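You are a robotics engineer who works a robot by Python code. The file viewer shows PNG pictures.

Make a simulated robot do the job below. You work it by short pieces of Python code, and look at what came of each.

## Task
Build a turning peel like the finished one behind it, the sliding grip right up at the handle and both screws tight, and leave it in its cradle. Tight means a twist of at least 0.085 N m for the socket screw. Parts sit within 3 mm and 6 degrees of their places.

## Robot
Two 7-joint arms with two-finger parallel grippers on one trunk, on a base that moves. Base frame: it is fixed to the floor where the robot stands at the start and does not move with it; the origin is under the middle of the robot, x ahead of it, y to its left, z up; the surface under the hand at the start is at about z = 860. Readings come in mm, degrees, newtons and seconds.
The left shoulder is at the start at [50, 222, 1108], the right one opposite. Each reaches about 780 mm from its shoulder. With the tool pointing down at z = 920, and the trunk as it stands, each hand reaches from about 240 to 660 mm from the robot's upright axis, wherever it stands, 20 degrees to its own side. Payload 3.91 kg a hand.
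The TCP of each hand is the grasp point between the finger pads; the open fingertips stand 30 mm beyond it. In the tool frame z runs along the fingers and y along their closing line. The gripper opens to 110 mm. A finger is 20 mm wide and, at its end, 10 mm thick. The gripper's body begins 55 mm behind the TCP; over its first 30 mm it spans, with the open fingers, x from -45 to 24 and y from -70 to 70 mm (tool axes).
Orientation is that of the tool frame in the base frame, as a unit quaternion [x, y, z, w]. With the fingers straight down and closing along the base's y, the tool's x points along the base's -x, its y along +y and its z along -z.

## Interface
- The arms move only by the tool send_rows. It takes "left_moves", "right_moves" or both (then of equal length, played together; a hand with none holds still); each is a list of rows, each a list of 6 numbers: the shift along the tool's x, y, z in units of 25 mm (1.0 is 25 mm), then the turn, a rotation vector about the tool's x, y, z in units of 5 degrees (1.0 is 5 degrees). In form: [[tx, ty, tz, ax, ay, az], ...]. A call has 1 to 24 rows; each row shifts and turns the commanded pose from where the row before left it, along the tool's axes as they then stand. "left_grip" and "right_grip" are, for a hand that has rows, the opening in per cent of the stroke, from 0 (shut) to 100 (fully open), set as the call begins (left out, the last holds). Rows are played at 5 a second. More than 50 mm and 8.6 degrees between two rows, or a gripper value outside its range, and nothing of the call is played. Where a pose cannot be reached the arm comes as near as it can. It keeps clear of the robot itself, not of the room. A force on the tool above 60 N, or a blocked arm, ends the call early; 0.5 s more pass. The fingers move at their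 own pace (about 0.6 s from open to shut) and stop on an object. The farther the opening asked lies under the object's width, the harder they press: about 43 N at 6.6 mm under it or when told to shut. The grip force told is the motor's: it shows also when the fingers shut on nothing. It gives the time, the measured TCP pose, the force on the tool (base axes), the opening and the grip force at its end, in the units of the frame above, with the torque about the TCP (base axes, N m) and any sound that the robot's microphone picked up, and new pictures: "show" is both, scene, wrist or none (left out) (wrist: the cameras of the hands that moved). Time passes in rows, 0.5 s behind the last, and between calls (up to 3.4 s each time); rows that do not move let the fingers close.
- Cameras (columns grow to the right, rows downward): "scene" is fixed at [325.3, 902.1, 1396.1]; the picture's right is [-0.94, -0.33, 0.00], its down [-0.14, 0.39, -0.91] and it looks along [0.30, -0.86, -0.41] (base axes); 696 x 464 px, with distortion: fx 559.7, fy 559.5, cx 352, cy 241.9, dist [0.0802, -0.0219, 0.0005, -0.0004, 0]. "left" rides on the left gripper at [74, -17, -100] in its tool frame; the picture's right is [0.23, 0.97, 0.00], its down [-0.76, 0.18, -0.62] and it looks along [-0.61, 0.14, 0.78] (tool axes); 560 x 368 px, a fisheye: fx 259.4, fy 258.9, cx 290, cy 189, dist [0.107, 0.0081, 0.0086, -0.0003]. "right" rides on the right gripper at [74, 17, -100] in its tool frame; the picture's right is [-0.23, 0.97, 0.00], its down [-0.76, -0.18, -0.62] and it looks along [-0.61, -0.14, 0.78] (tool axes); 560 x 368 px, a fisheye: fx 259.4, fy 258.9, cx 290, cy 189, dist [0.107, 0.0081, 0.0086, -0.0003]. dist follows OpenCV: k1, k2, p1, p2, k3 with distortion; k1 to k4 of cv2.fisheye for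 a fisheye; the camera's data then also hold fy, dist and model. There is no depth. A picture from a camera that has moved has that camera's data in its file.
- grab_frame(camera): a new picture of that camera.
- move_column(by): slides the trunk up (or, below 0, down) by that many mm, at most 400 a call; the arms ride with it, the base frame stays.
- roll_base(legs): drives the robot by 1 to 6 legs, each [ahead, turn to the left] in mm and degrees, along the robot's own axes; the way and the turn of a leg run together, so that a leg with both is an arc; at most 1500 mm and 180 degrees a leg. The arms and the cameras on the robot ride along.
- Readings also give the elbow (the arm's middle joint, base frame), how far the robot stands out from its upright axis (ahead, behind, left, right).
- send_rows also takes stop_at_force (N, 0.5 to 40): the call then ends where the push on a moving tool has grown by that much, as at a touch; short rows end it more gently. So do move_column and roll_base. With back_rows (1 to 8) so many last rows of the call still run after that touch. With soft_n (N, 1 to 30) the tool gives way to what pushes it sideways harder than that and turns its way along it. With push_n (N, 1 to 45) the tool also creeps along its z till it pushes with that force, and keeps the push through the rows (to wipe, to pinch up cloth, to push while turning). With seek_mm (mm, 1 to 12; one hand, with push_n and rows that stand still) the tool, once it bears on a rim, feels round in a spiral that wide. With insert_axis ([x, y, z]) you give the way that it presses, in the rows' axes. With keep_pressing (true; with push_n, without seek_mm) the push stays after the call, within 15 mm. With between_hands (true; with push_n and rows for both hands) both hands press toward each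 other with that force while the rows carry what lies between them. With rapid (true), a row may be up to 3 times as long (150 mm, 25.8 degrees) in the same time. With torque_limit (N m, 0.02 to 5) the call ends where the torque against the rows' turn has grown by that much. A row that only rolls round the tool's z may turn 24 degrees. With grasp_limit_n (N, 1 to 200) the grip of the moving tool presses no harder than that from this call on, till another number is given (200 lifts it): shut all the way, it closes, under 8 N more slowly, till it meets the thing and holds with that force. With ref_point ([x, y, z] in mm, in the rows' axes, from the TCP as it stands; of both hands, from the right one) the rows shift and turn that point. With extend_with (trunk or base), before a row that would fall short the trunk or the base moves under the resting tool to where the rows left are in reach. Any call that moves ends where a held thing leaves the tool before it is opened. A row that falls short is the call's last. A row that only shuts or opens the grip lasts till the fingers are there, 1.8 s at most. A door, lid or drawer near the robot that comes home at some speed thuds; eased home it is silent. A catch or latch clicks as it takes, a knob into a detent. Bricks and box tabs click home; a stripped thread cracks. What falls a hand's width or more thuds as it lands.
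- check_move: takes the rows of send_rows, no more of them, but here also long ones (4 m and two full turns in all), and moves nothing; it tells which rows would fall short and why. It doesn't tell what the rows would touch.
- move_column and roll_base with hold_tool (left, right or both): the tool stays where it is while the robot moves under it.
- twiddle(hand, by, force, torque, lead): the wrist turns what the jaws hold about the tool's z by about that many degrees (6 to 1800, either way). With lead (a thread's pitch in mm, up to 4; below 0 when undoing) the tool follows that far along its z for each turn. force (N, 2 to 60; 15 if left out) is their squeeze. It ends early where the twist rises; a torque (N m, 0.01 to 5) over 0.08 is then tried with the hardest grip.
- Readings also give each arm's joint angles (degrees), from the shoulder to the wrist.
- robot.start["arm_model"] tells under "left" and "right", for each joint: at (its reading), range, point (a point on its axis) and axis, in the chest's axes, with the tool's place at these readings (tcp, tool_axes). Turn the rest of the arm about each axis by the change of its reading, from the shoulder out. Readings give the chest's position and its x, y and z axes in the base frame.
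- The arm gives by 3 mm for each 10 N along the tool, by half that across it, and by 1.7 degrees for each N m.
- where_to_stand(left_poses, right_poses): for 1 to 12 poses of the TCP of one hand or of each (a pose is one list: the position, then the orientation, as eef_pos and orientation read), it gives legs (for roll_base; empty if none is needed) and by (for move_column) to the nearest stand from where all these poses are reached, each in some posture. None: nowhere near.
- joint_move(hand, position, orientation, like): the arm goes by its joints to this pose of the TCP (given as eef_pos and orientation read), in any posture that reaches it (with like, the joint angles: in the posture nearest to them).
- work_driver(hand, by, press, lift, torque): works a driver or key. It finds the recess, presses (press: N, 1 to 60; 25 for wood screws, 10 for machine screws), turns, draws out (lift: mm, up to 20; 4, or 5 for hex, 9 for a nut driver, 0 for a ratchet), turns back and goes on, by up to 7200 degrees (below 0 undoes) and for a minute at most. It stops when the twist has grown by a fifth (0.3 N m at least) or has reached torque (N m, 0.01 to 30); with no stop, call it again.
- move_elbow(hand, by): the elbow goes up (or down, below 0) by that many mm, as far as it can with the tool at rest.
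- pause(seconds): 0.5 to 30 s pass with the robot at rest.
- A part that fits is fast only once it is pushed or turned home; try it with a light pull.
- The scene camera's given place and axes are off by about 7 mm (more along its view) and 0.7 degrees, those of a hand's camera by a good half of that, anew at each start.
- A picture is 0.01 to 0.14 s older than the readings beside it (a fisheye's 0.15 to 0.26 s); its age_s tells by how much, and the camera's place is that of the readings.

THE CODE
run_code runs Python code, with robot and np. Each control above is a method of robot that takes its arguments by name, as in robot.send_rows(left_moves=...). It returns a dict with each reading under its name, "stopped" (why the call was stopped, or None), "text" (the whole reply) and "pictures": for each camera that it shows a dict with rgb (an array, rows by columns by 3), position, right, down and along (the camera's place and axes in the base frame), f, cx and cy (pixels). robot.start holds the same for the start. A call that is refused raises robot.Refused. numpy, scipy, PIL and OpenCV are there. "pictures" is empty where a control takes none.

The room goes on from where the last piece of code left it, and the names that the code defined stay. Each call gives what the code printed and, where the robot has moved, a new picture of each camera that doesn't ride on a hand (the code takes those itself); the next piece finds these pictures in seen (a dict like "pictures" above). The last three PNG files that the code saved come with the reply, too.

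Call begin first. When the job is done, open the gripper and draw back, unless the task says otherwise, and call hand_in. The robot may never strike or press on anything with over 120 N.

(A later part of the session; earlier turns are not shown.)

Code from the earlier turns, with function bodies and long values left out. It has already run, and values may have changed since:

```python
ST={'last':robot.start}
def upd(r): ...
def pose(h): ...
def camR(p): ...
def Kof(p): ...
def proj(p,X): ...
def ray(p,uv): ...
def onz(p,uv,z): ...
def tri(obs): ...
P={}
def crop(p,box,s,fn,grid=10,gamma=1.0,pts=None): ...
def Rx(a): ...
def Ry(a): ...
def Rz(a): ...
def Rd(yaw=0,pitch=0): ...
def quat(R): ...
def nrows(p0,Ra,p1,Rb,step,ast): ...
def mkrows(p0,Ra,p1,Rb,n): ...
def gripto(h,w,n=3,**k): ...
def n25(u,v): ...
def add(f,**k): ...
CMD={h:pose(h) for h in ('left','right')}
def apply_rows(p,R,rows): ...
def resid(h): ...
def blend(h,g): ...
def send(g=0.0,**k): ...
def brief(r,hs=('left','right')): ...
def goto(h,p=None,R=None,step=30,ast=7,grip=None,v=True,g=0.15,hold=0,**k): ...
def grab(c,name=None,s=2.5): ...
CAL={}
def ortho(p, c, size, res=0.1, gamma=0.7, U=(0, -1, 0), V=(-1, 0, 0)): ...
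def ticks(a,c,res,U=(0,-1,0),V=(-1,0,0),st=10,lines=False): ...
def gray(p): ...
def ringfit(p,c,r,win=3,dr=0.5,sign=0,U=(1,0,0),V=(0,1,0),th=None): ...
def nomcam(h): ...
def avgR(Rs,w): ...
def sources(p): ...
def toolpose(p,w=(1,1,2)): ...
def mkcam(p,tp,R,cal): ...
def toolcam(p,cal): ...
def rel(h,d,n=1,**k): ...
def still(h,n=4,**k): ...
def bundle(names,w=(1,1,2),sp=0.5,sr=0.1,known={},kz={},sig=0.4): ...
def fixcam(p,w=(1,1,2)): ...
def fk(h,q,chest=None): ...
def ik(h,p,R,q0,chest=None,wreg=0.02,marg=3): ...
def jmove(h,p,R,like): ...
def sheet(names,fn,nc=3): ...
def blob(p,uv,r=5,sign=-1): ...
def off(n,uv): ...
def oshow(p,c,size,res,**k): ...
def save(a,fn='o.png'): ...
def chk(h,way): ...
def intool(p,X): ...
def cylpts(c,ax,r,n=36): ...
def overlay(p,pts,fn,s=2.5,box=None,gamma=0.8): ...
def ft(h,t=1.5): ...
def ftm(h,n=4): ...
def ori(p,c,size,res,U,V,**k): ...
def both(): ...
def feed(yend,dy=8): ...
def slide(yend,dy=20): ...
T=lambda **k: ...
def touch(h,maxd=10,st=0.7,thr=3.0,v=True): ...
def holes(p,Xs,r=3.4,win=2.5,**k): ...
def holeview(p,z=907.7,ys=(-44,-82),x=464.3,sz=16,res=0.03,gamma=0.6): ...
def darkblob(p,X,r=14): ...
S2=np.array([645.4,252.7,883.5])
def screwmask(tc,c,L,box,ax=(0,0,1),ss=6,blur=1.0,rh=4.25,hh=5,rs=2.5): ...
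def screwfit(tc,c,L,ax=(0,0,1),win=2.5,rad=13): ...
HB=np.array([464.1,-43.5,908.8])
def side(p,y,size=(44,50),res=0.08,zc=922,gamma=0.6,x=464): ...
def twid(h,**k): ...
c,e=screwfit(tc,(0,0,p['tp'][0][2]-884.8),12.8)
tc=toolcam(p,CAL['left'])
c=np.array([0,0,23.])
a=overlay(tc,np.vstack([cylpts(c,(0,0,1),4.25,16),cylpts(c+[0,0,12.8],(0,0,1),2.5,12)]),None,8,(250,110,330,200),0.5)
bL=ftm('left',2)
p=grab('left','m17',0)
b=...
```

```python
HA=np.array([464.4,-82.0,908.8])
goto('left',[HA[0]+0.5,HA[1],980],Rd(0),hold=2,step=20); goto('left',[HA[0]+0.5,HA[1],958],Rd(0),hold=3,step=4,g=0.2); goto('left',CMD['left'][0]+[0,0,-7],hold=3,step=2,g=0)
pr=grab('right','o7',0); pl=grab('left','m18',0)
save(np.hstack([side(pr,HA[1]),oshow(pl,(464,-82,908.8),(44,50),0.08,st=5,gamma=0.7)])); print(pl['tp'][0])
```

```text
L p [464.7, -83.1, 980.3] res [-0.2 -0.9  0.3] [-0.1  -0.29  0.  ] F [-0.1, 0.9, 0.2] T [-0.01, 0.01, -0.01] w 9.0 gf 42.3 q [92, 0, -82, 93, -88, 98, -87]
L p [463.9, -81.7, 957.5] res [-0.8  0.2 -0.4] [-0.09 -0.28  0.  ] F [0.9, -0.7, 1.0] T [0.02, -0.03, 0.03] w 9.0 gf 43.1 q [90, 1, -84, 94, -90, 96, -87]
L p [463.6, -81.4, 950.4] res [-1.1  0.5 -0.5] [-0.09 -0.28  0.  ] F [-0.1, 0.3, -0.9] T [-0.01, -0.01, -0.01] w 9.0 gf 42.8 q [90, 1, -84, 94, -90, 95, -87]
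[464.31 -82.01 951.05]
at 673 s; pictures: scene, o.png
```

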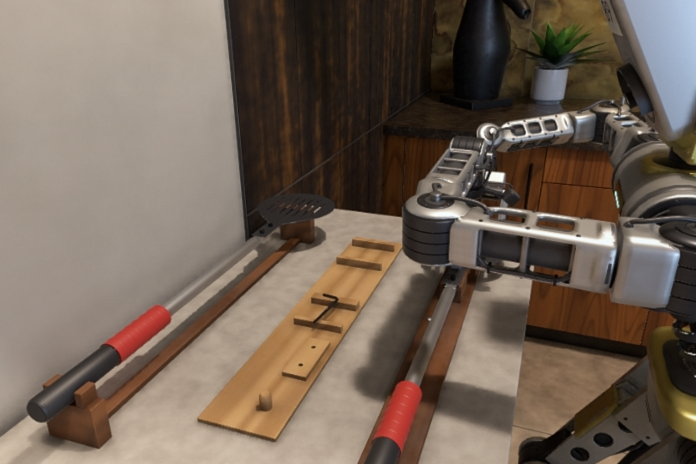

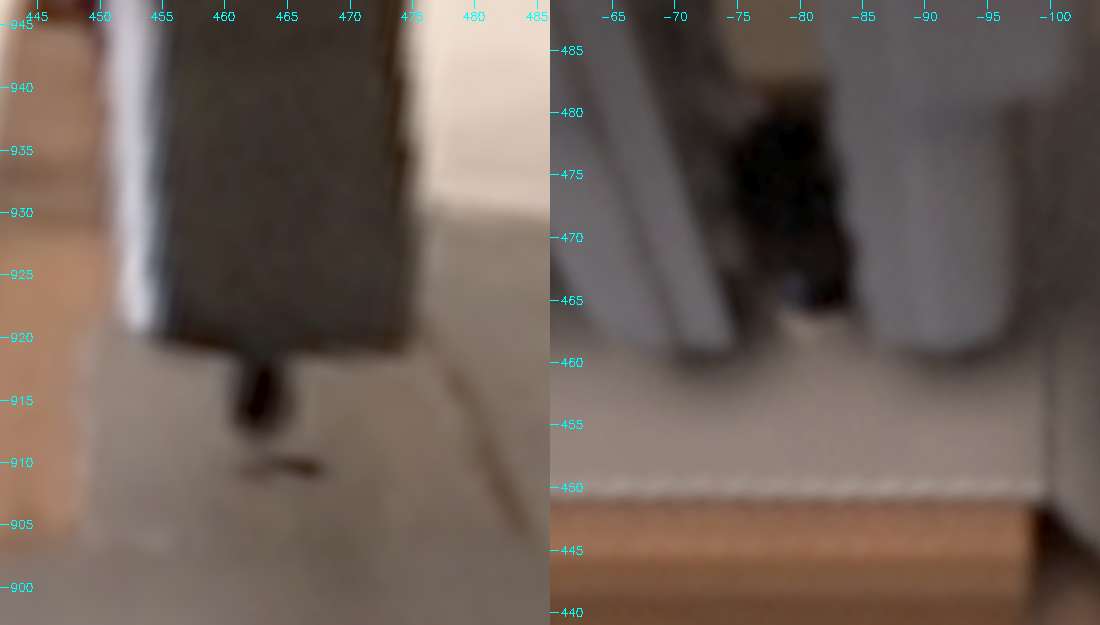

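```python
goto('left',CMD['left'][0]+[1.0,0.4,-2],hold=3,step=1.5,g=0)
pr=grab('right','o8',0); a=side(pr,HA[1]); bL=ftm('left',3)
for i in range(14):
    r=goto('left',CMD['left'][0]+[0,0,-0.7],hold=4,g=0,v=False); f=np.array(r['left_force'])-bL[:3]; print(CMD['left'][0][2].round(1),r['left_eef_pos'],f)
    if f[2]>2 or np.abs(f[:2]).max()>4: break
pr=grab('right','o9',0); save(np.hstack([a,side(pr,HA[1])]))
pl=grab('left','m19',0); crop(pl,(240,100,340,200),9,'a.png',gamma=0.6)
```

```text
L p [464.8, -82.7, 948.4] res [-0.9 -1.2 -0.5] [-0.09 -0.28  0.  ] F [0.1, 0.4, -0.3] T [0.03, 0.01, -0.01] w 9.0 gf 42.9 q [89, 1, -85, 94, -90, 95, -87]
948.2 [463.8, -82.1, 947.3] [-0.17  0.57 -0.43]
947.5 [464.5, -82.2, 946.7] [-0.67  0.87  0.27]
946.8 [465.1, -81.2, 946.2] [ 0.13 -0.73  0.67]
946.1 [464.0, -82.3, 944.7] [ 0.23 -0.23  0.97]
945.4 [464.0, -82.4, 944.7] [-0.77 -0.33 -0.33]
944.7 [464.4, -82.3, 945.0] [-0.27 -0.33 -0.13]
944.0 [464.1, -81.4, 943.7] [ 0.43 -0.83  0.17]
943.3 [464.2, -81.3, 943.7] [-0.77  0.17 -0.33]
942.6 [466.0, -81.5, 940.4] [ 0.13 -1.63 -2.43]
941.9 [466.1, -81.5, 940.5] [ 0.53 -1.43 -2.13]
941.2 [466.1, -81.5, 940.4] [ 0.93 -2.13  1.77]
940.5 [466.0, -81.5, 940.4] [1.33 0.57 4.67]
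at 689 s; pictures: scene, o.png, a.png
```

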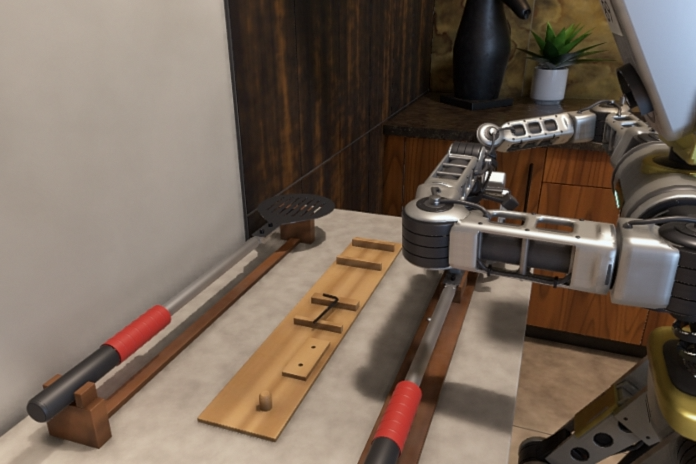

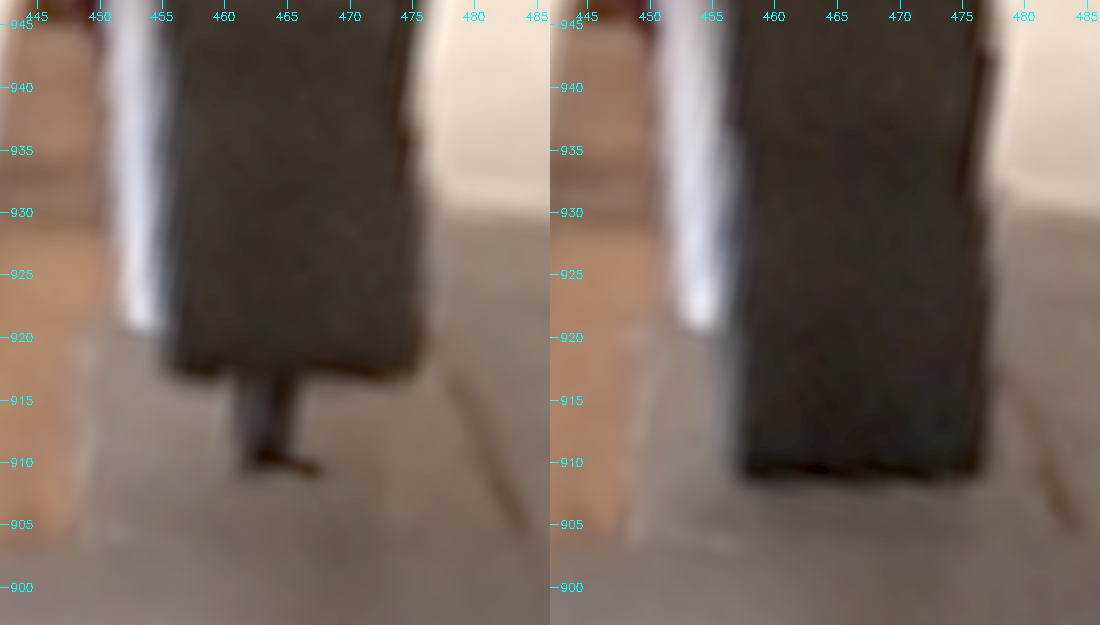

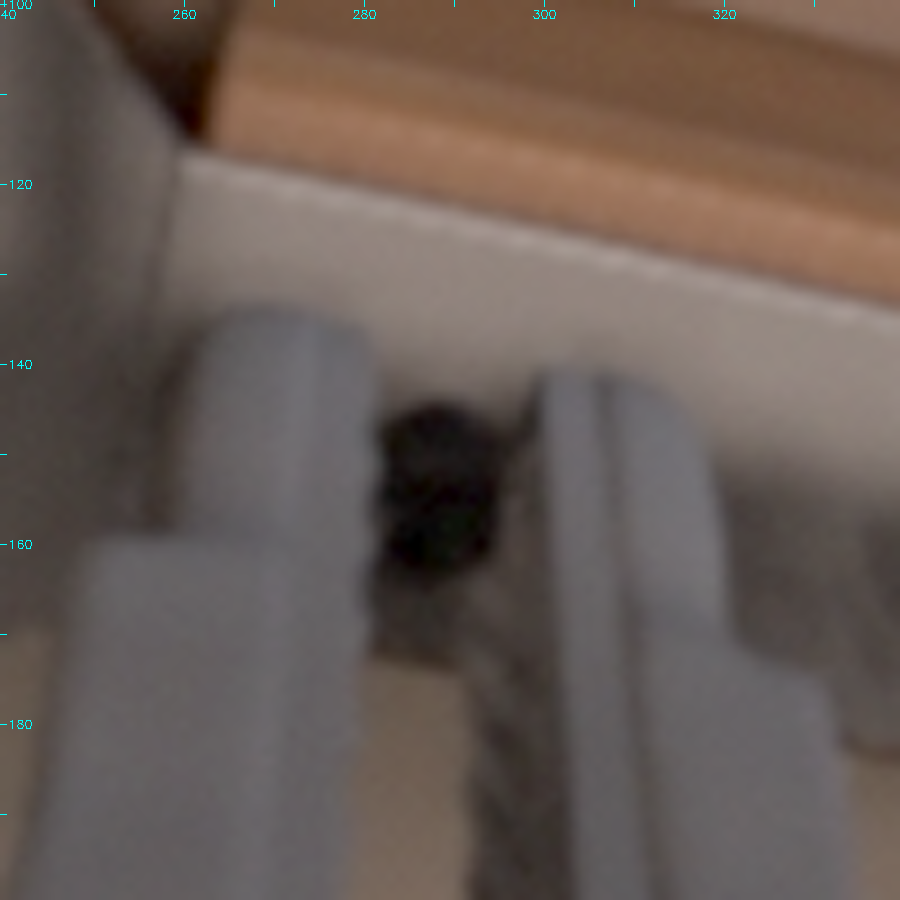

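```python
goto('left',CMD['left'][0]+[0,0,1.0],hold=3,g=0)
gripto('left',22,4)
goto('left',CMD['left'][0]+[0,0,18],hold=3,step=3,g=0)
pr=grab('right','o10',0); a=side(pr,HA[1])
pl=grab('left','m20',0); c,e=screwfit(pl,(464.1,-82,918),9.2,ax=(0,0,-1)); print(c,e,pl['tp'][0],CMD['left'][0])
save(np.hstack([a,oshow(pl,(464,-82,918),(44,50),0.08,st=5,gamma=0.7)]))
```

```text
L p [465.8, -81.6, 940.4] res [ 0.1 -0.1 -1.1] [-0.09 -0.39  0.11] F [1.7, -0.8, 3.1] T [0.02, 0.01, 0.01] w 9.0 gf 43.1 q [89, 1, -86, 94, -91, 94, -87]
L p [464.5, -82.3, 939.1] res [-1.2 -0.8 -2.4] [-0.21  0.18  0.11] F [0.3, 1.0, -0.1] T [-0.02, 0.0, -0.01] w 21.8 gf 0.0 q [88, 1, -85, 94, -91, 94, -87]
L p [464.7, -81.5, 959.1] res [-1.   0.  -0.4] [-0.21  0.18  0.11] F [-0.3, -0.1, 0.1] T [0.0, 0.0, -0.01] w 21.8 gf 0.0 q [90, 1, -84, 94, -89, 96, -87]
[466.3 -82.4 918. ] 40.032191860710945 [465.17 -81.62 959.49] [465.7  -81.54 959.5 ]
at 694 s; pictures: scene, o.png
```

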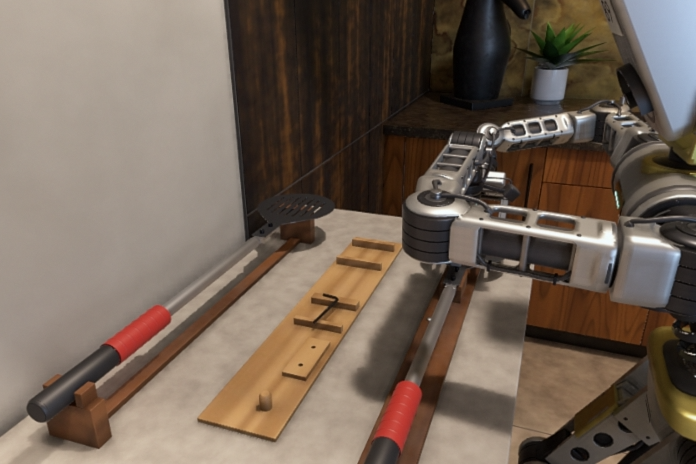

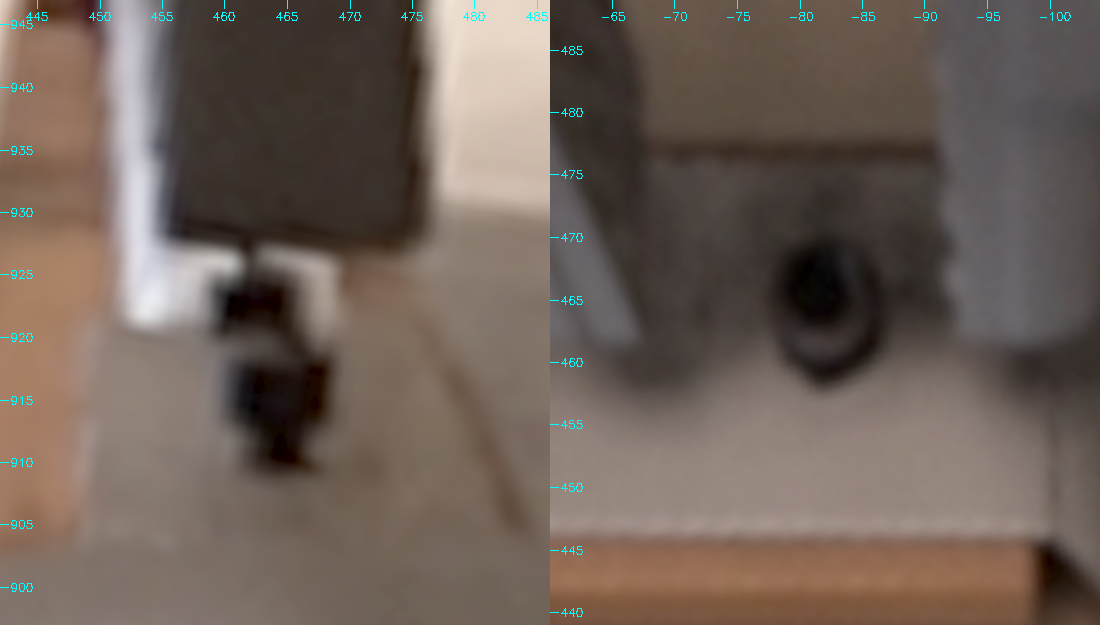

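```python
goto('left',[464.6,-81.9,942.5],hold=3,step=3,g=0)
gripto('left',14,3)
r=twid('left',by=1080,force=15,torque=0.04,lead=0.3); print(r['time_s'])
CMD['left']=(CMD['left'][0]+[0,0,-0.9],CMD['left'][1])
goto('left',CMD['left'][0]+[0,0,22],hold=3,step=3,g=0.2,grip=35)
pr=grab('right','o11',0); pl=grab('left','m21',0)
save(np.hstack([side(P['o10'],HA[1]),side(pr,HA[1])])); save(oshow(pl,(464,-60,908.8),(100,50),0.1,st=5,gamma=0.7),'a.png')
```

```text
L p [463.6, -82.4, 941.9] res [-1.  -0.5 -0.6] [-0.21  0.18  0.11] F [-0.1, -0.6, -0.8] T [0.02, 0.0, 0.05] w 21.8 gf 0.0 q [89, 1, -85, 94, -91, 94, -87]
L p [463.6, -82.4, 941.9] res [-1.  -0.5 -0.6] [-0.21  0.18  0.11] F [0.6, -0.1, -0.4] T [-0.03, -0.01, -0.04] w 13.5 gf 0.1 q [89, 1, -85, 94, -91, 94, -87]
L p [465.8, -82.5, 939.2] res [ 1.2 -0.6 -3.3] [-0.24  0.19 41.58] F [-0.1, 0.1, -0.5] T [-0.01, 0.02, -0.02] w 16.3 gf 0.0 q [91, 1, -88, 94, -88, 91, -46]
  stopped: the twist at the wrist rose to the torque asked for | fingers rolled: 1068.0 / strokes: 8 / stopped: the twist at the wrist rose to the torque asked for
764.9
!! large residual left [ 0.6 -1.4 -4.5] [-0.35  0.19 41.58]
L p [465.2, -83.3, 959.1] res [ 0.5 -1.1 -3.6] [-0.28  0.15 33.26] F [-0.2, 0.4, 0.6] T [-0.01, 0.0, 0.0] w 37.9 gf 0.0 q [93, 1, -86, 93, -86, 93, -46]
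at 767 s; pictures: scene, o.png, a.png
```

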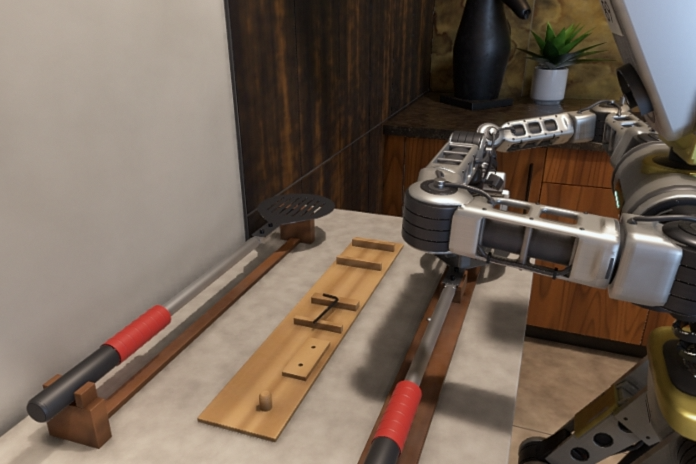

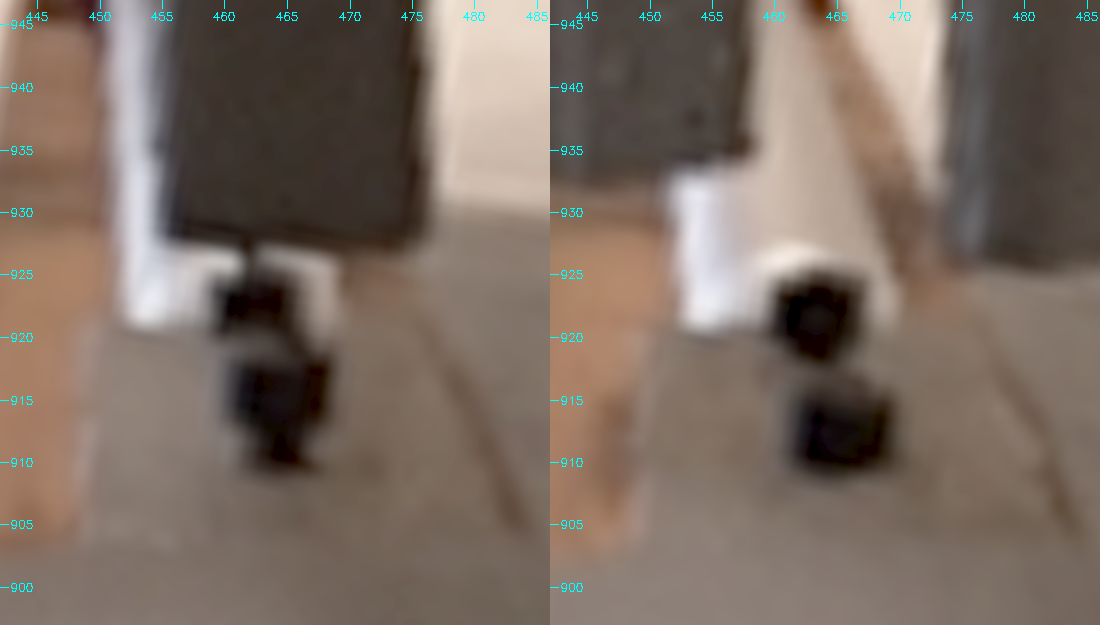

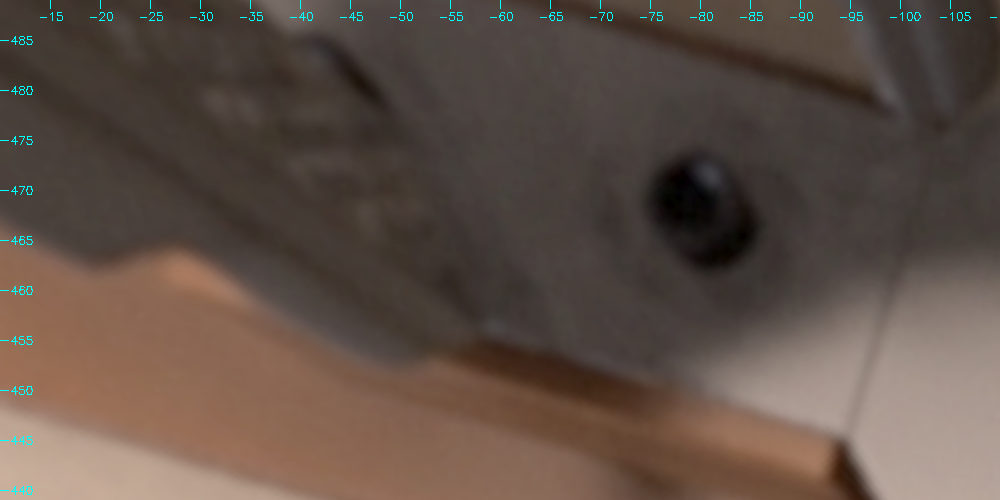

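```python
CMD['left']=pose('left')
goto('left',[464.8,-82,962],Rd(0),hold=3,g=0.3,grip=0); goto('left',[464.8,-82,955],Rd(0),hold=3,g=0.3,step=3)
goto('left',[464.8,-82,949],step=2,hold=3,g=0.1); zA=touch('left',st=0.5,thr=3)
goto('left',[464.8,-82,953],step=3,g=0); goto('left',[464.8,-44,953],step=8,hold=2,g=0); goto('left',[464.8,-44,950],step=2,hold=2,g=0); zB=touch('left',st=0.5,thr=3)
goto('left',[464.8,-44,953],step=3,g=0); goto('left',[464.8,-63,953],step=8,hold=2,g=0); goto('left',[464.8,-63,942],step=2,hold=2,g=0); z0=touch('left',st=0.5,thr=3)
goto('left',[464.8,-63,960],step=4,g=0,hold=2); gripto('left',60,4)
pl=grab('left','m22',0); save(oshow(pl,(464,-60,908.8),(100,50),0.1,st=5,gamma=0.7),'a.png')
```

```text
L p [465.2, -82.5, 963.7] res [ 0.3 -0.4  1.2] [ 0.08  0.16 -0.  ] F [0.8, 0.2, 0.1] T [0.04, -0.04, 0.0] w 0.0 gf 33.5 q [93, 1, -86, 93, -86, 94, -88]
L p [464.4, -81.7, 956.2] res [-0.3  0.2  0.8] [0.08 0.16 0.  ] F [-0.5, 0.4, 0.3] T [-0.04, 0.01, 0.03] w 0.0 gf 33.7 q [92, 1, -86, 93, -87, 94, -87]
L p [464.3, -82.7, 948.9] res [-0.5 -0.6 -0.1] [0.07 0.14 0.  ] F [0.2, -0.3, 0.3] T [-0.05, 0.0, -0.01] w 0.0 gf 33.1 q [92, 1, -87, 93, -88, 93, -87]
[(np.float64(947.0), 947.0, np.float64(-0.1)), (np.float64(946.5), 947.0, np.float64(-0.2)), (np.float64(946.0), 945.7, np.float64(-0.1)), (np.float64(945.5), 945.7, np.float64(0.4)), (np.float64(945.0), 945.3, np.float64(2.2)), (np.float64(944.5), 945.3, np.float64(3.1))] contact at cmd z 945.45
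L p [465.9, -81.6, 954.4] res [1.1 0.4 1.4] [0.07 0.14 0.  ] F [-1.1, 0.3, 0.3] T [0.04, 0.0, 0.0] w 0.0 gf 33.6 q [92, 1, -86, 93, -87, 94, -88]
L p [465.8, -44.5, 954.3] res [ 1.  -0.5  1.3] [0.07 0.14 0.  ] F [-0.3, -1.1, 0.7] T [0.0, -0.02, 0.0] w 0.0 gf 33.8 q [92, 8, -86, 100, -87, 94, -88]
L p [465.0, -44.4, 949.3] res [ 0.2 -0.4 -0.7] [0.07 0.14 0.  ] F [0.3, 0.1, -0.5] T [-0.02, 0.0, 0.0] w 0.0 gf 33.4 q [92, 8, -86, 100, -88, 94, -88]
[(np.float64(947.0), 947.6, np.float64(0.4)), (np.float64(946.5), 946.7, np.float64(-0.4)), (np.float64(946.0), 946.7, np.float64(0.2)), (np.float64(945.5), 946.7, np.float64(1.7)), (np.float64(945.0), 946.7, np.float64(2.0)), (np.float64(944.5), 946.3, np.float64(4.1))] contact at cmd z 945.78
L p [464.3, -42.7, 953.1] res [-0.5  1.3  0.1] [-0.04  0.03 -0.23] F [-0.9, -0.2, 0.8] T [0.01, -0.03, 0.0] w 0.0 gf 33.2 q [92, 8, -86, 101, -87, 94, -87]
L p [464.1, -62.7, 954.2] res [-0.7  0.3  1.2] [-0.04  0.03 -0.23] F [0.3, 0.3, 0.6] T [-0.01, 0.03, 0.0] w 0.0 gf 33.6 q [92, 5, -86, 97, -87, 94, -87]
L p [464.8, -62.1, 943.7] res [0.  0.9 1.7] [-0.04  0.03 -0.23] F [0.3, 0.3, 0.2] T [0.02, 0.01, -0.02] w 0.0 gf 33.2 q [91, 5, -87, 98, -88, 93, -87]
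[(np.float64(938.5), 938.4, np.float64(0.2)), (np.float64(938.0), 938.4, np.float64(-0.9)), (np.float64(937.5), 939.1, np.float64(2.2)), (np.float64(937.0), 939.1, np.float64(1.7)), (np.float64(936.5), 939.1, np.float64(2.4)), (np.float64(936.0), 939.1, np.float64(4.7))] contact at cmd z 937.48
L p [463.5, -62.8, 959.4] res [-1.3  0.2 -0.6] [-0.04  0.03 -0.23] F [-0.5, -0.1, -0.5] T [0.03, 0.0, -0.01] w 0.0 gf 32.8 q [93, 5, -86, 97, -87, 94, -87]
L p [463.5, -62.9, 959.4] res [-1.3  0.1 -0.6] [-0.04  0.03 -0.23] F [0.1, 0.4, 0.3] T [-0.01, 0.01, -0.01] w 59.8 gf 0.2 q [93, 5, -86, 97, -87, 94, -87]
at 828 s; pictures: scene, a.png
```

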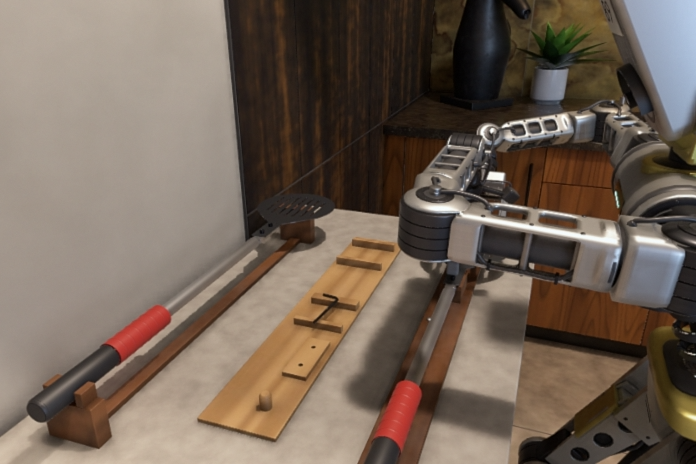

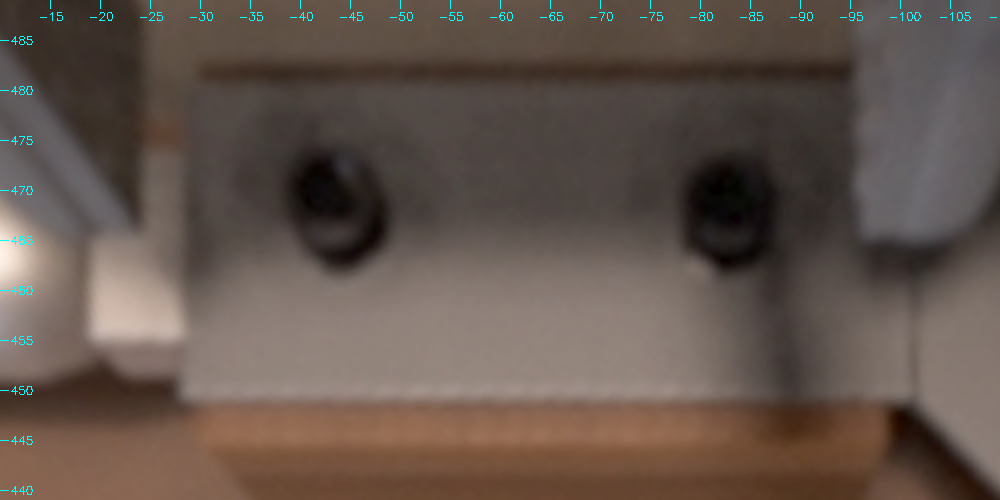

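```python
def spin(h,deg,dz=0.,per=20,hold=0,**k):
    n=int(np.ceil(abs(deg)/per)); rows=[[0.,0.,dz/25/n,0.,0.,deg/5/n]]*n+[[0.]*6]*hold
    return send(**{h+'_moves':rows},**k)
def stroke(h,deg=180,squeeze=12,lead=0.8):
    send(**{h+'_moves':[[0.]*6]*6,h+'_grip':0.},grasp_limit_n=squeeze); r0=ST['last']
    r=spin(h,deg,lead*deg/360,per=15,hold=3); out=(r0[h+'_grip_width'],r0[h+'_force'],r[h+'_force'],r[h+'_ft_torque'][2],r[h+'_eef_pos'],r['stopped'])
    Tz=np.mean([ft(h,0.5)[1][2] for i in range(3)]+[r[h+'_ft_torque'][2]])
    send(**{h+'_moves':[[0.]*6]*3,h+'_grip':16/1.1})
    spin(h,-deg,-lead*deg/360,per=22)
    print(out,'Tz',round(Tz,3)); return Tz
gripto('left',17,3)
goto('left',[464.8,-44.0,955],Rd(120),g=0,hold=2); goto('left',[464.8,-44.0,940.0],step=3,g=0,hold=2)
for i in range(4):
    if stroke('left')>0.045: break
```

```text
L p [463.5, -62.9, 959.4] res [-1.3  0.1 -0.6] [-0.04  0.03 -0.23] F [0.6, -0.1, -0.5] T [0.0, -0.01, 0.03] w 17.0 gf 0.0 q [93, 5, -86, 97, -87, 94, -87]
L p [463.2, -43.2, 957.0] res [-1.6  0.8  2. ] [-0.16 -0.04  0.41] F [0.4, -0.3, 1.2] T [-0.02, -0.01, 0.02] w 17.0 gf 0.1 q [94, 9, -88, 101, -85, 92, 33]
L p [464.7, -45.0, 939.4] res [-0.1 -1.  -0.6] [0.   0.   0.25] F [0.3, 0.8, 0.3] T [0.02, 0.01, -0.01] w 17.0 gf 0.2 q [93, 8, -89, 101, -87, 90, 33]
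(9.1, [0.0, -0.3, 0.4], [0.7, -5.3, 1.5], 0.0, [463.9, -45.1, 942.2], None) Tz 0.002
(8.7, [0.2, 0.2, -0.1], [0.6, -3.0, 0.4], 0.0, [464.8, -45.2, 940.2], None) Tz 0.005
(8.1, [1.7, 0.3, -0.1], [-1.2, -3.3, 0.8], 0.01, [464.3, -43.8, 940.7], None) Tz -0.002
(8.5, [0.5, 1.0, 0.4], [-1.8, -2.8, 1.8], 0.0, [465.0, -44.3, 940.0], None) Tz -0.018
at 874 s; pictures: scene
```

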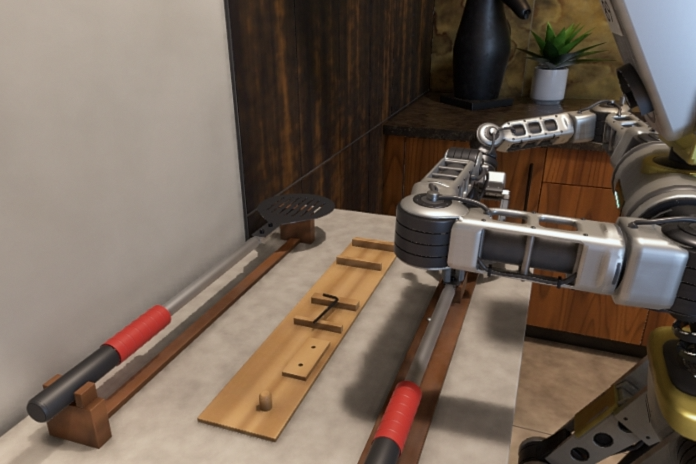

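```python
goto('left',CMD['left'][0]+[0,-0.4,-0.4],g=0,hold=2)
for i in range(5):
    if abs(stroke('left'))>0.04: break
goto('left',CMD['left'][0]+[0,0,18],g=0,hold=2,step=3)
pr=grab('right','o12',0); save(np.hstack([side(P['o11'],HB[1]),side(pr,HB[1])]))
```

```text
L p [465.7, -43.3, 940.7] res [0.9 1.1 1.1] [-0.06 -0.1  -0.  ] F [0.3, -0.6, 0.1] T [-0.02, 0.01, 0.01] w 15.4 gf 0.1 q [92, 8, -89, 101, -88, 91, 33]
(8.5, [-0.1, 0.4, 0.5], [-0.8, -0.4, -0.3], 0.0, [464.4, -42.8, 938.9], None) Tz -0.008
(8.7, [0.9, -0.4, 0.5], [-1.3, -1.9, -0.5], 0.0, [464.3, -44.2, 939.8], None) Tz -0.01
(8.3, [0.3, 0.3, -0.7], [0.2, 0.3, 1.5], 0.0, [462.8, -44.0, 939.8], None) Tz 0.0
(8.4, [-0.6, -0.8, -0.8], [-0.4, -1.9, -0.6], -0.04, [465.2, -43.8, 939.9], None) Tz -0.008
(8.6, [0.0, -0.1, 0.8], [0.6, 0.4, 0.2], 0.0, [465.2, -42.7, 939.8], None) Tz -0.025
L p [463.8, -42.9, 956.5] res [-1.   1.5 -1.1] [ 0.18 -0.37 -0.1 ] F [0.0, 0.9, -0.2] T [-0.01, 0.01, -0.02] w 15.5 gf 0.0 q [93, 8, -87, 101, -87, 93, 33]
at 925 s; pictures: scene, o.png
```

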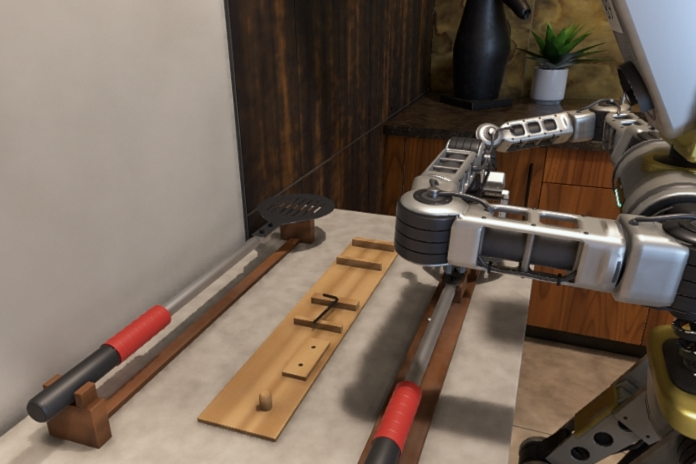

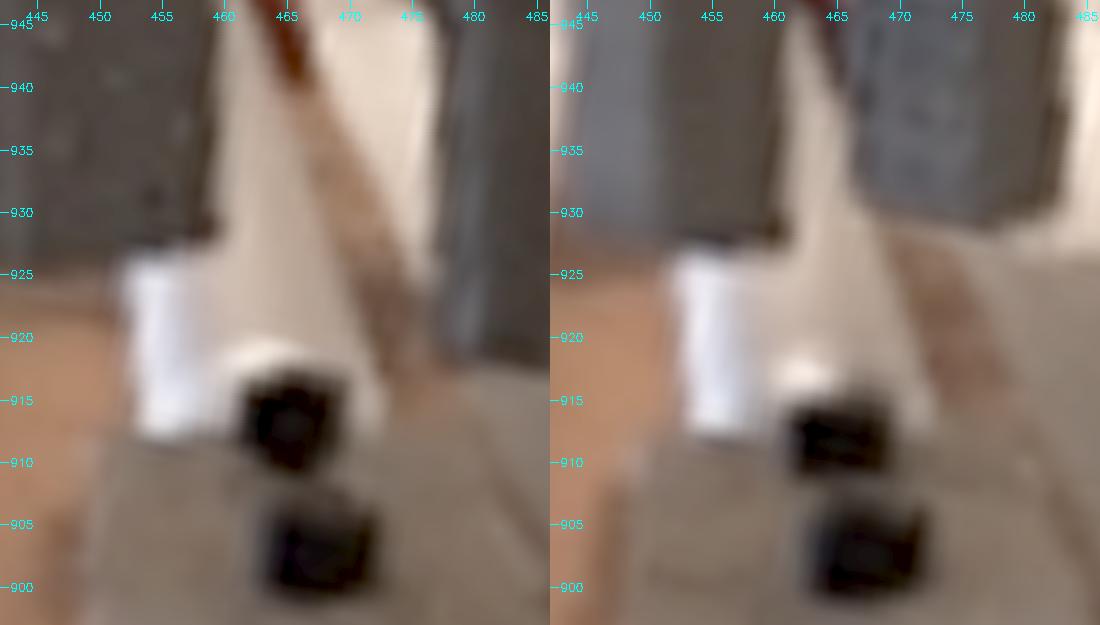

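```python
goto('left',[464.8,-82.4,955],g=0,hold=2,step=10); goto('left',[464.8,-82.4,939.7],step=3,g=0,hold=2)
for i in range(6):
    if abs(stroke('left',squeeze=20))>0.04: break
goto('left',CMD['left'][0]+[0,0,18],g=0,hold=2,step=3)
pr=grab('right','o13',0); save(np.hstack([side(P['o12'],HA[1]),side(pr,HA[1])]))
```

```text
L p [464.8, -80.2, 955.3] res [0.  2.2 0.3] [ 0.18 -0.37 -0.1 ] F [-0.2, 0.6, -0.2] T [-0.01, 0.0, -0.01] w 15.5 gf 0.0 q [93, 1, -87, 94, -87, 94, 33]
L p [466.3, -82.0, 940.4] res [1.5 0.4 0.7] [ 0.18 -0.37 -0.1 ] F [0.1, 0.3, 0.0] T [0.01, -0.02, -0.01] w 15.5 gf 0.1 q [92, 1, -88, 94, -88, 92, 33]
(8.6, [0.5, 0.1, 0.1], [-0.3, -3.3, 0.3], 0.01, [464.5, -82.3, 940.3], None) Tz 0.012
(9.0, [0.1, 0.3, -0.5], [0.4, 0.5, -0.9], 0.02, [465.1, -81.8, 939.1], None) Tz 0.01
(8.7, [0.6, -0.3, -0.3], [0.7, 0.3, 0.0], -0.07, [464.4, -81.0, 941.6], None) Tz -0.018
(8.5, [0.1, 0.1, 0.4], [-0.3, -1.7, 0.3], -0.05, [465.0, -82.5, 941.4], None) Tz -0.02
(8.5, [-0.8, 0.8, -0.3], [0.0, 0.2, 0.4], 0.01, [464.1, -81.6, 940.2], None) Tz -0.002
(9.0, [0.2, 1.3, 2.3], [-0.9, -0.9, -0.2], -0.03, [464.6, -80.9, 939.6], None) Tz -0.025
L p [463.4, -81.5, 957.4] res [-1.4  0.9 -0.3] [ 0.2  -0.11 -0.1 ] F [-0.2, -0.2, -0.6] T [0.03, 0.01, -0.01] w 15.6 gf 0.1 q [94, 1, -86, 93, -86, 94, 33]
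at 988 s; pictures: scene, o.png
```

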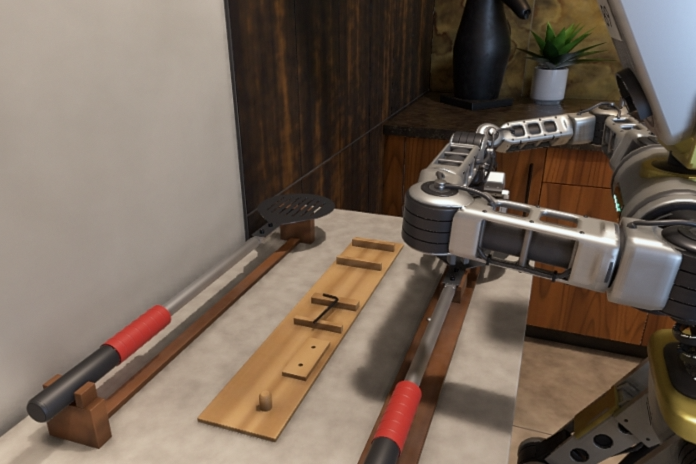

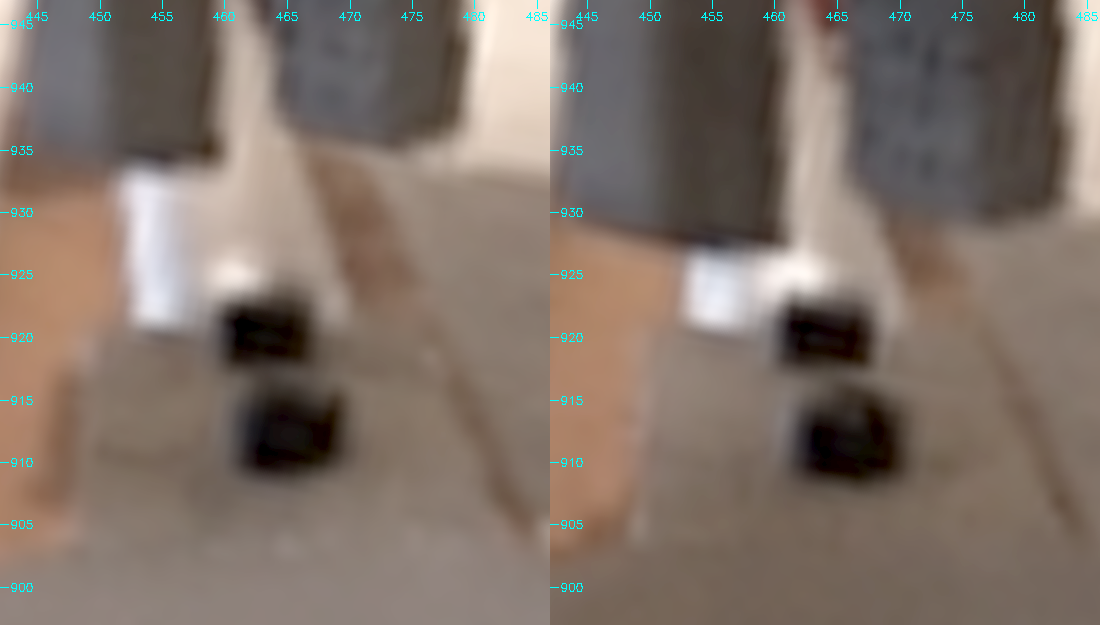

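```python
goto('right',[464,-240,1030],Rd(90,20)); goto('right',[464,-230,1040],Rd(180)); goto('right',[464,-230,1060],Rd(-70))
goto('left',[500,0,1000],Rd(90),grip=30); send(left_moves=[[0.]*6],grasp_limit_n=200); goto('left',[665,108,945],Rd(90),hold=3,g=0.3)
p=grab('left','m23',0)
save(np.vstack([oshow(P['k2'],(672,100,885.3),(130,56),0.1,st=5,gamma=0.6),oshow(p,(672,100,885.3),(130,56),0.1,st=5,gamma=0.6)]))
crop(P['k2'],(380,60,530,130),9,'a.png',gamma=0.5)
```

```text
R p [462.8, -239.0, 1031.4] res [-1.   0.8  1.2] [-0.33  0.09 -0.12] F [-0.6, 0.7, -0.2] T [-0.01, 0.01, -0.01] w 109.5 gf 0.1 q [120, 72, -102, 119, -61, 85, 138]
R p [465.4, -231.3, 1041.7] res [ 1.2 -1.1  1.4] [0.1  0.19 0.1 ] F [-0.1, 0.2, 0.2] T [0.04, 0.01, 0.0] w 109.5 gf 0.1 q [118, 60, -97, 120, -69, 98, 60]
R p [464.7, -229.9, 1058.4] res [ 0.6  0.1 -1.4] [0.11 0.16 0.17] F [1.1, -0.1, -0.3] T [0.03, -0.02, -0.02] w 109.5 gf 0.2 q [112, 59, -86, 118, -69, 104, -48]
L p [499.1, 0.1, 998.4] res [-0.8  0.1 -1.4] [-0.14 -0.14 -0.07] F [-0.3, -1.1, 1.0] T [0.02, 0.02, 0.0] w 32.8 gf 0.0 q [96, 15, -81, 99, -83, 99, -6]
L p [664.1, 112.2, 946.0] res [-0.6  2.9  0.7] [-0.11 -0.11  0.06] F [-0.2, -0.3, -0.6] T [0.01, 0.02, 0.01] w 32.8 gf 0.1 q [91, 20, -85, 65, -91, 95, -45]
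at 1000 s; pictures: scene, o.png, a.png
```

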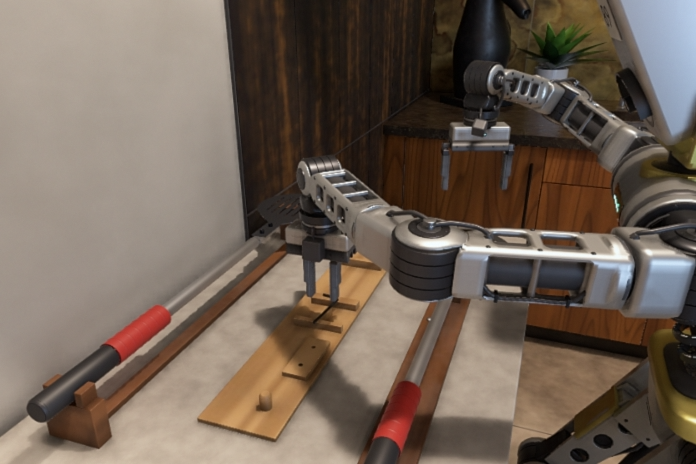

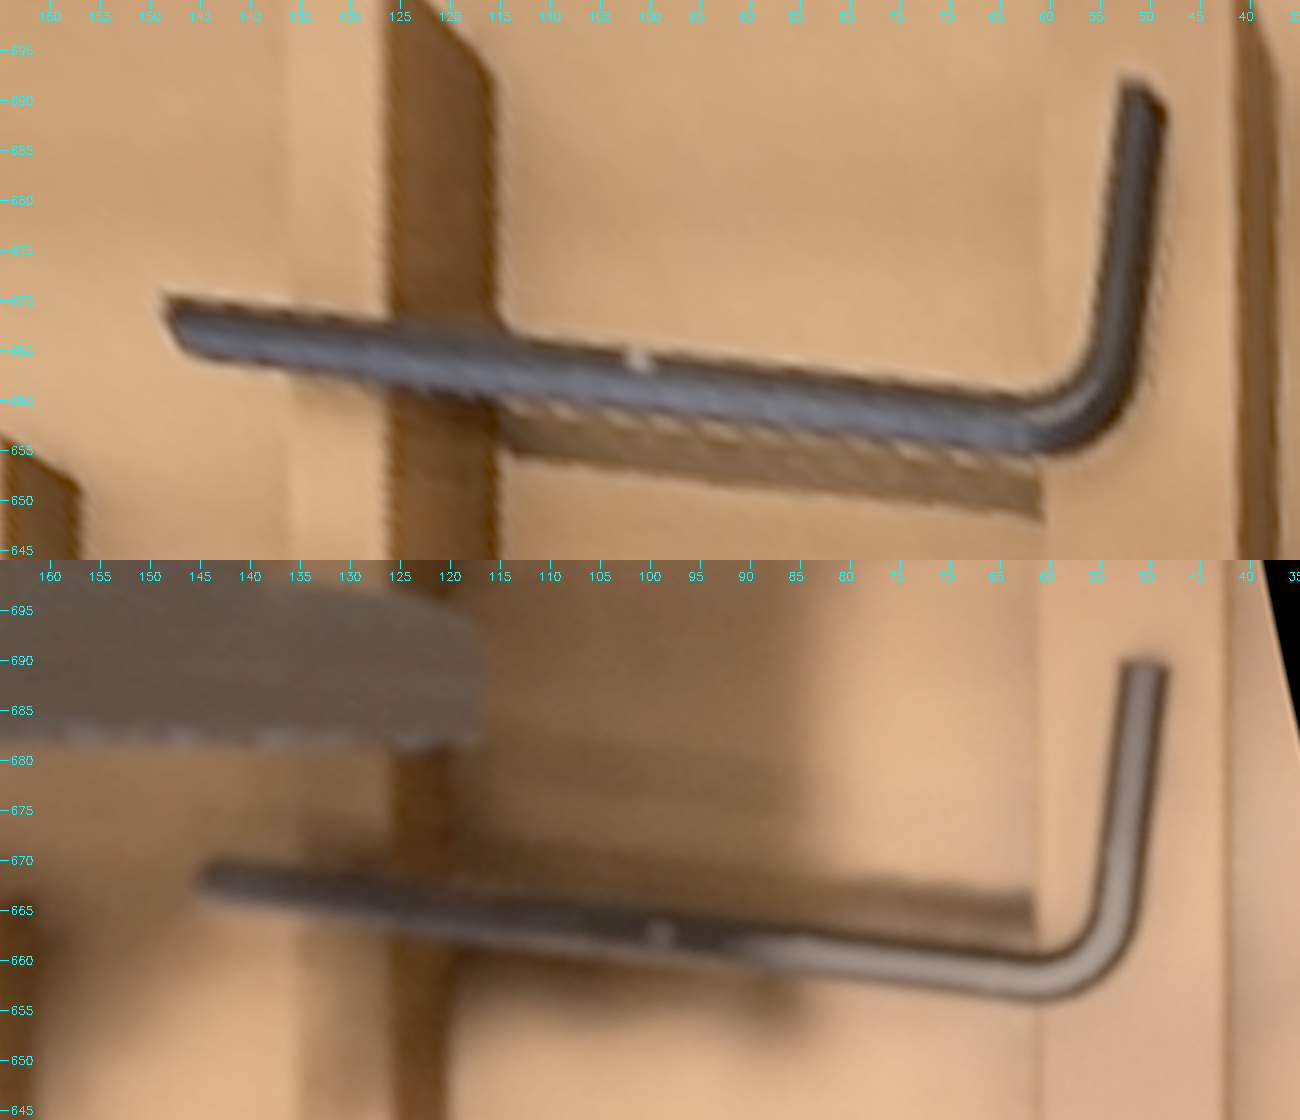

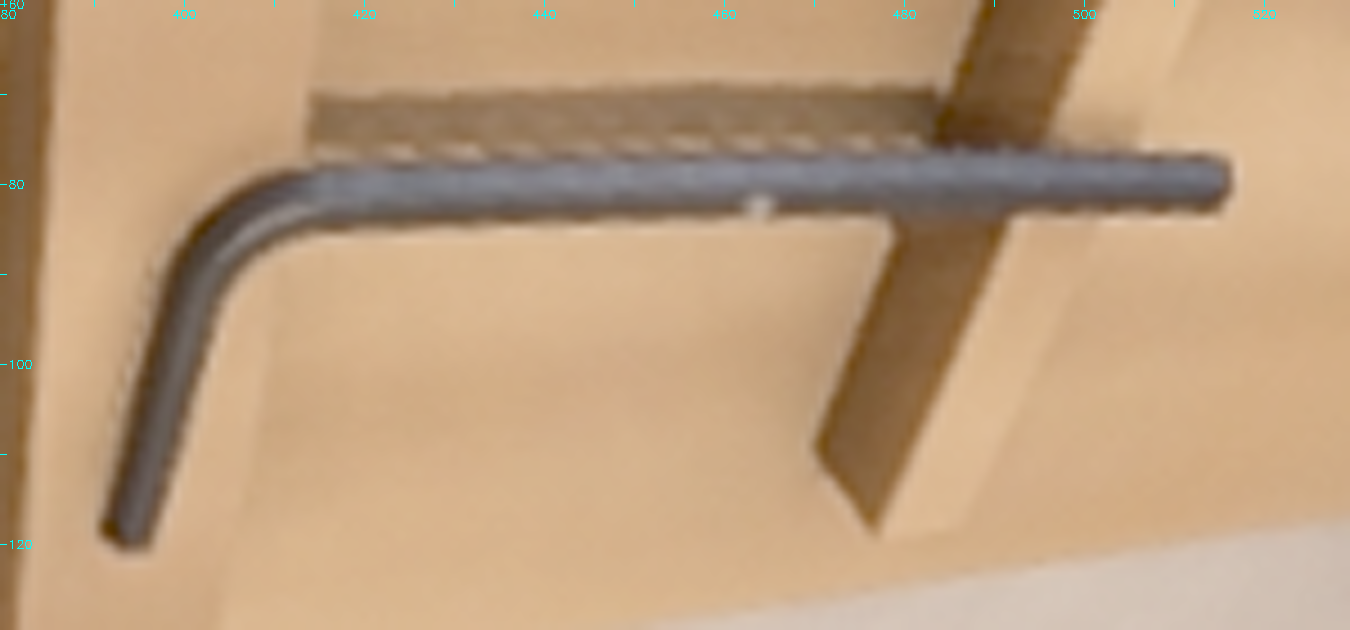

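```python
KR=Rd(83.5)
goto('left',[663.7,109,925],KR,hold=3,g=0.2,grip=15,step=6)
p=grab('left','m24',0); tc=toolcam(p,CAL['left']); a=oshow(tc,(15,0,p['tp'][0][2]-885),(120,60),0.1,U=(-1,0,0),V=(0,-1,0),gamma=0.6,st=5)
goto('left',[663.7,109,901],hold=3,g=0,step=4)
p=grab('left','m25',0); tc=toolcam(p,CAL['left']); save(np.vstack([a,oshow(tc,(15,0,16),(120,60),0.1,U=(-1,0,0),V=(0,-1,0),gamma=0.6,st=5)]))
```

```text
L p [663.0, 108.7, 927.2] res [-0.6 -0.2  1.8] [-0.07 -0.06  0.14] F [0.3, 0.0, 0.1] T [-0.01, 0.0, 0.03] w 16.7 gf 0.0 q [89, 19, -86, 65, -92, 93, -50]
L p [663.6, 108.5, 902.4] res [-0.1 -0.5  1.4] [-0.07 -0.06  0.23] F [0.1, 0.1, -0.5] T [-0.01, 0.02, -0.03] w 16.7 gf 0.0 q [87, 19, -87, 65, -94, 90, -50]
at 1004 s; pictures: scene, o.png
```

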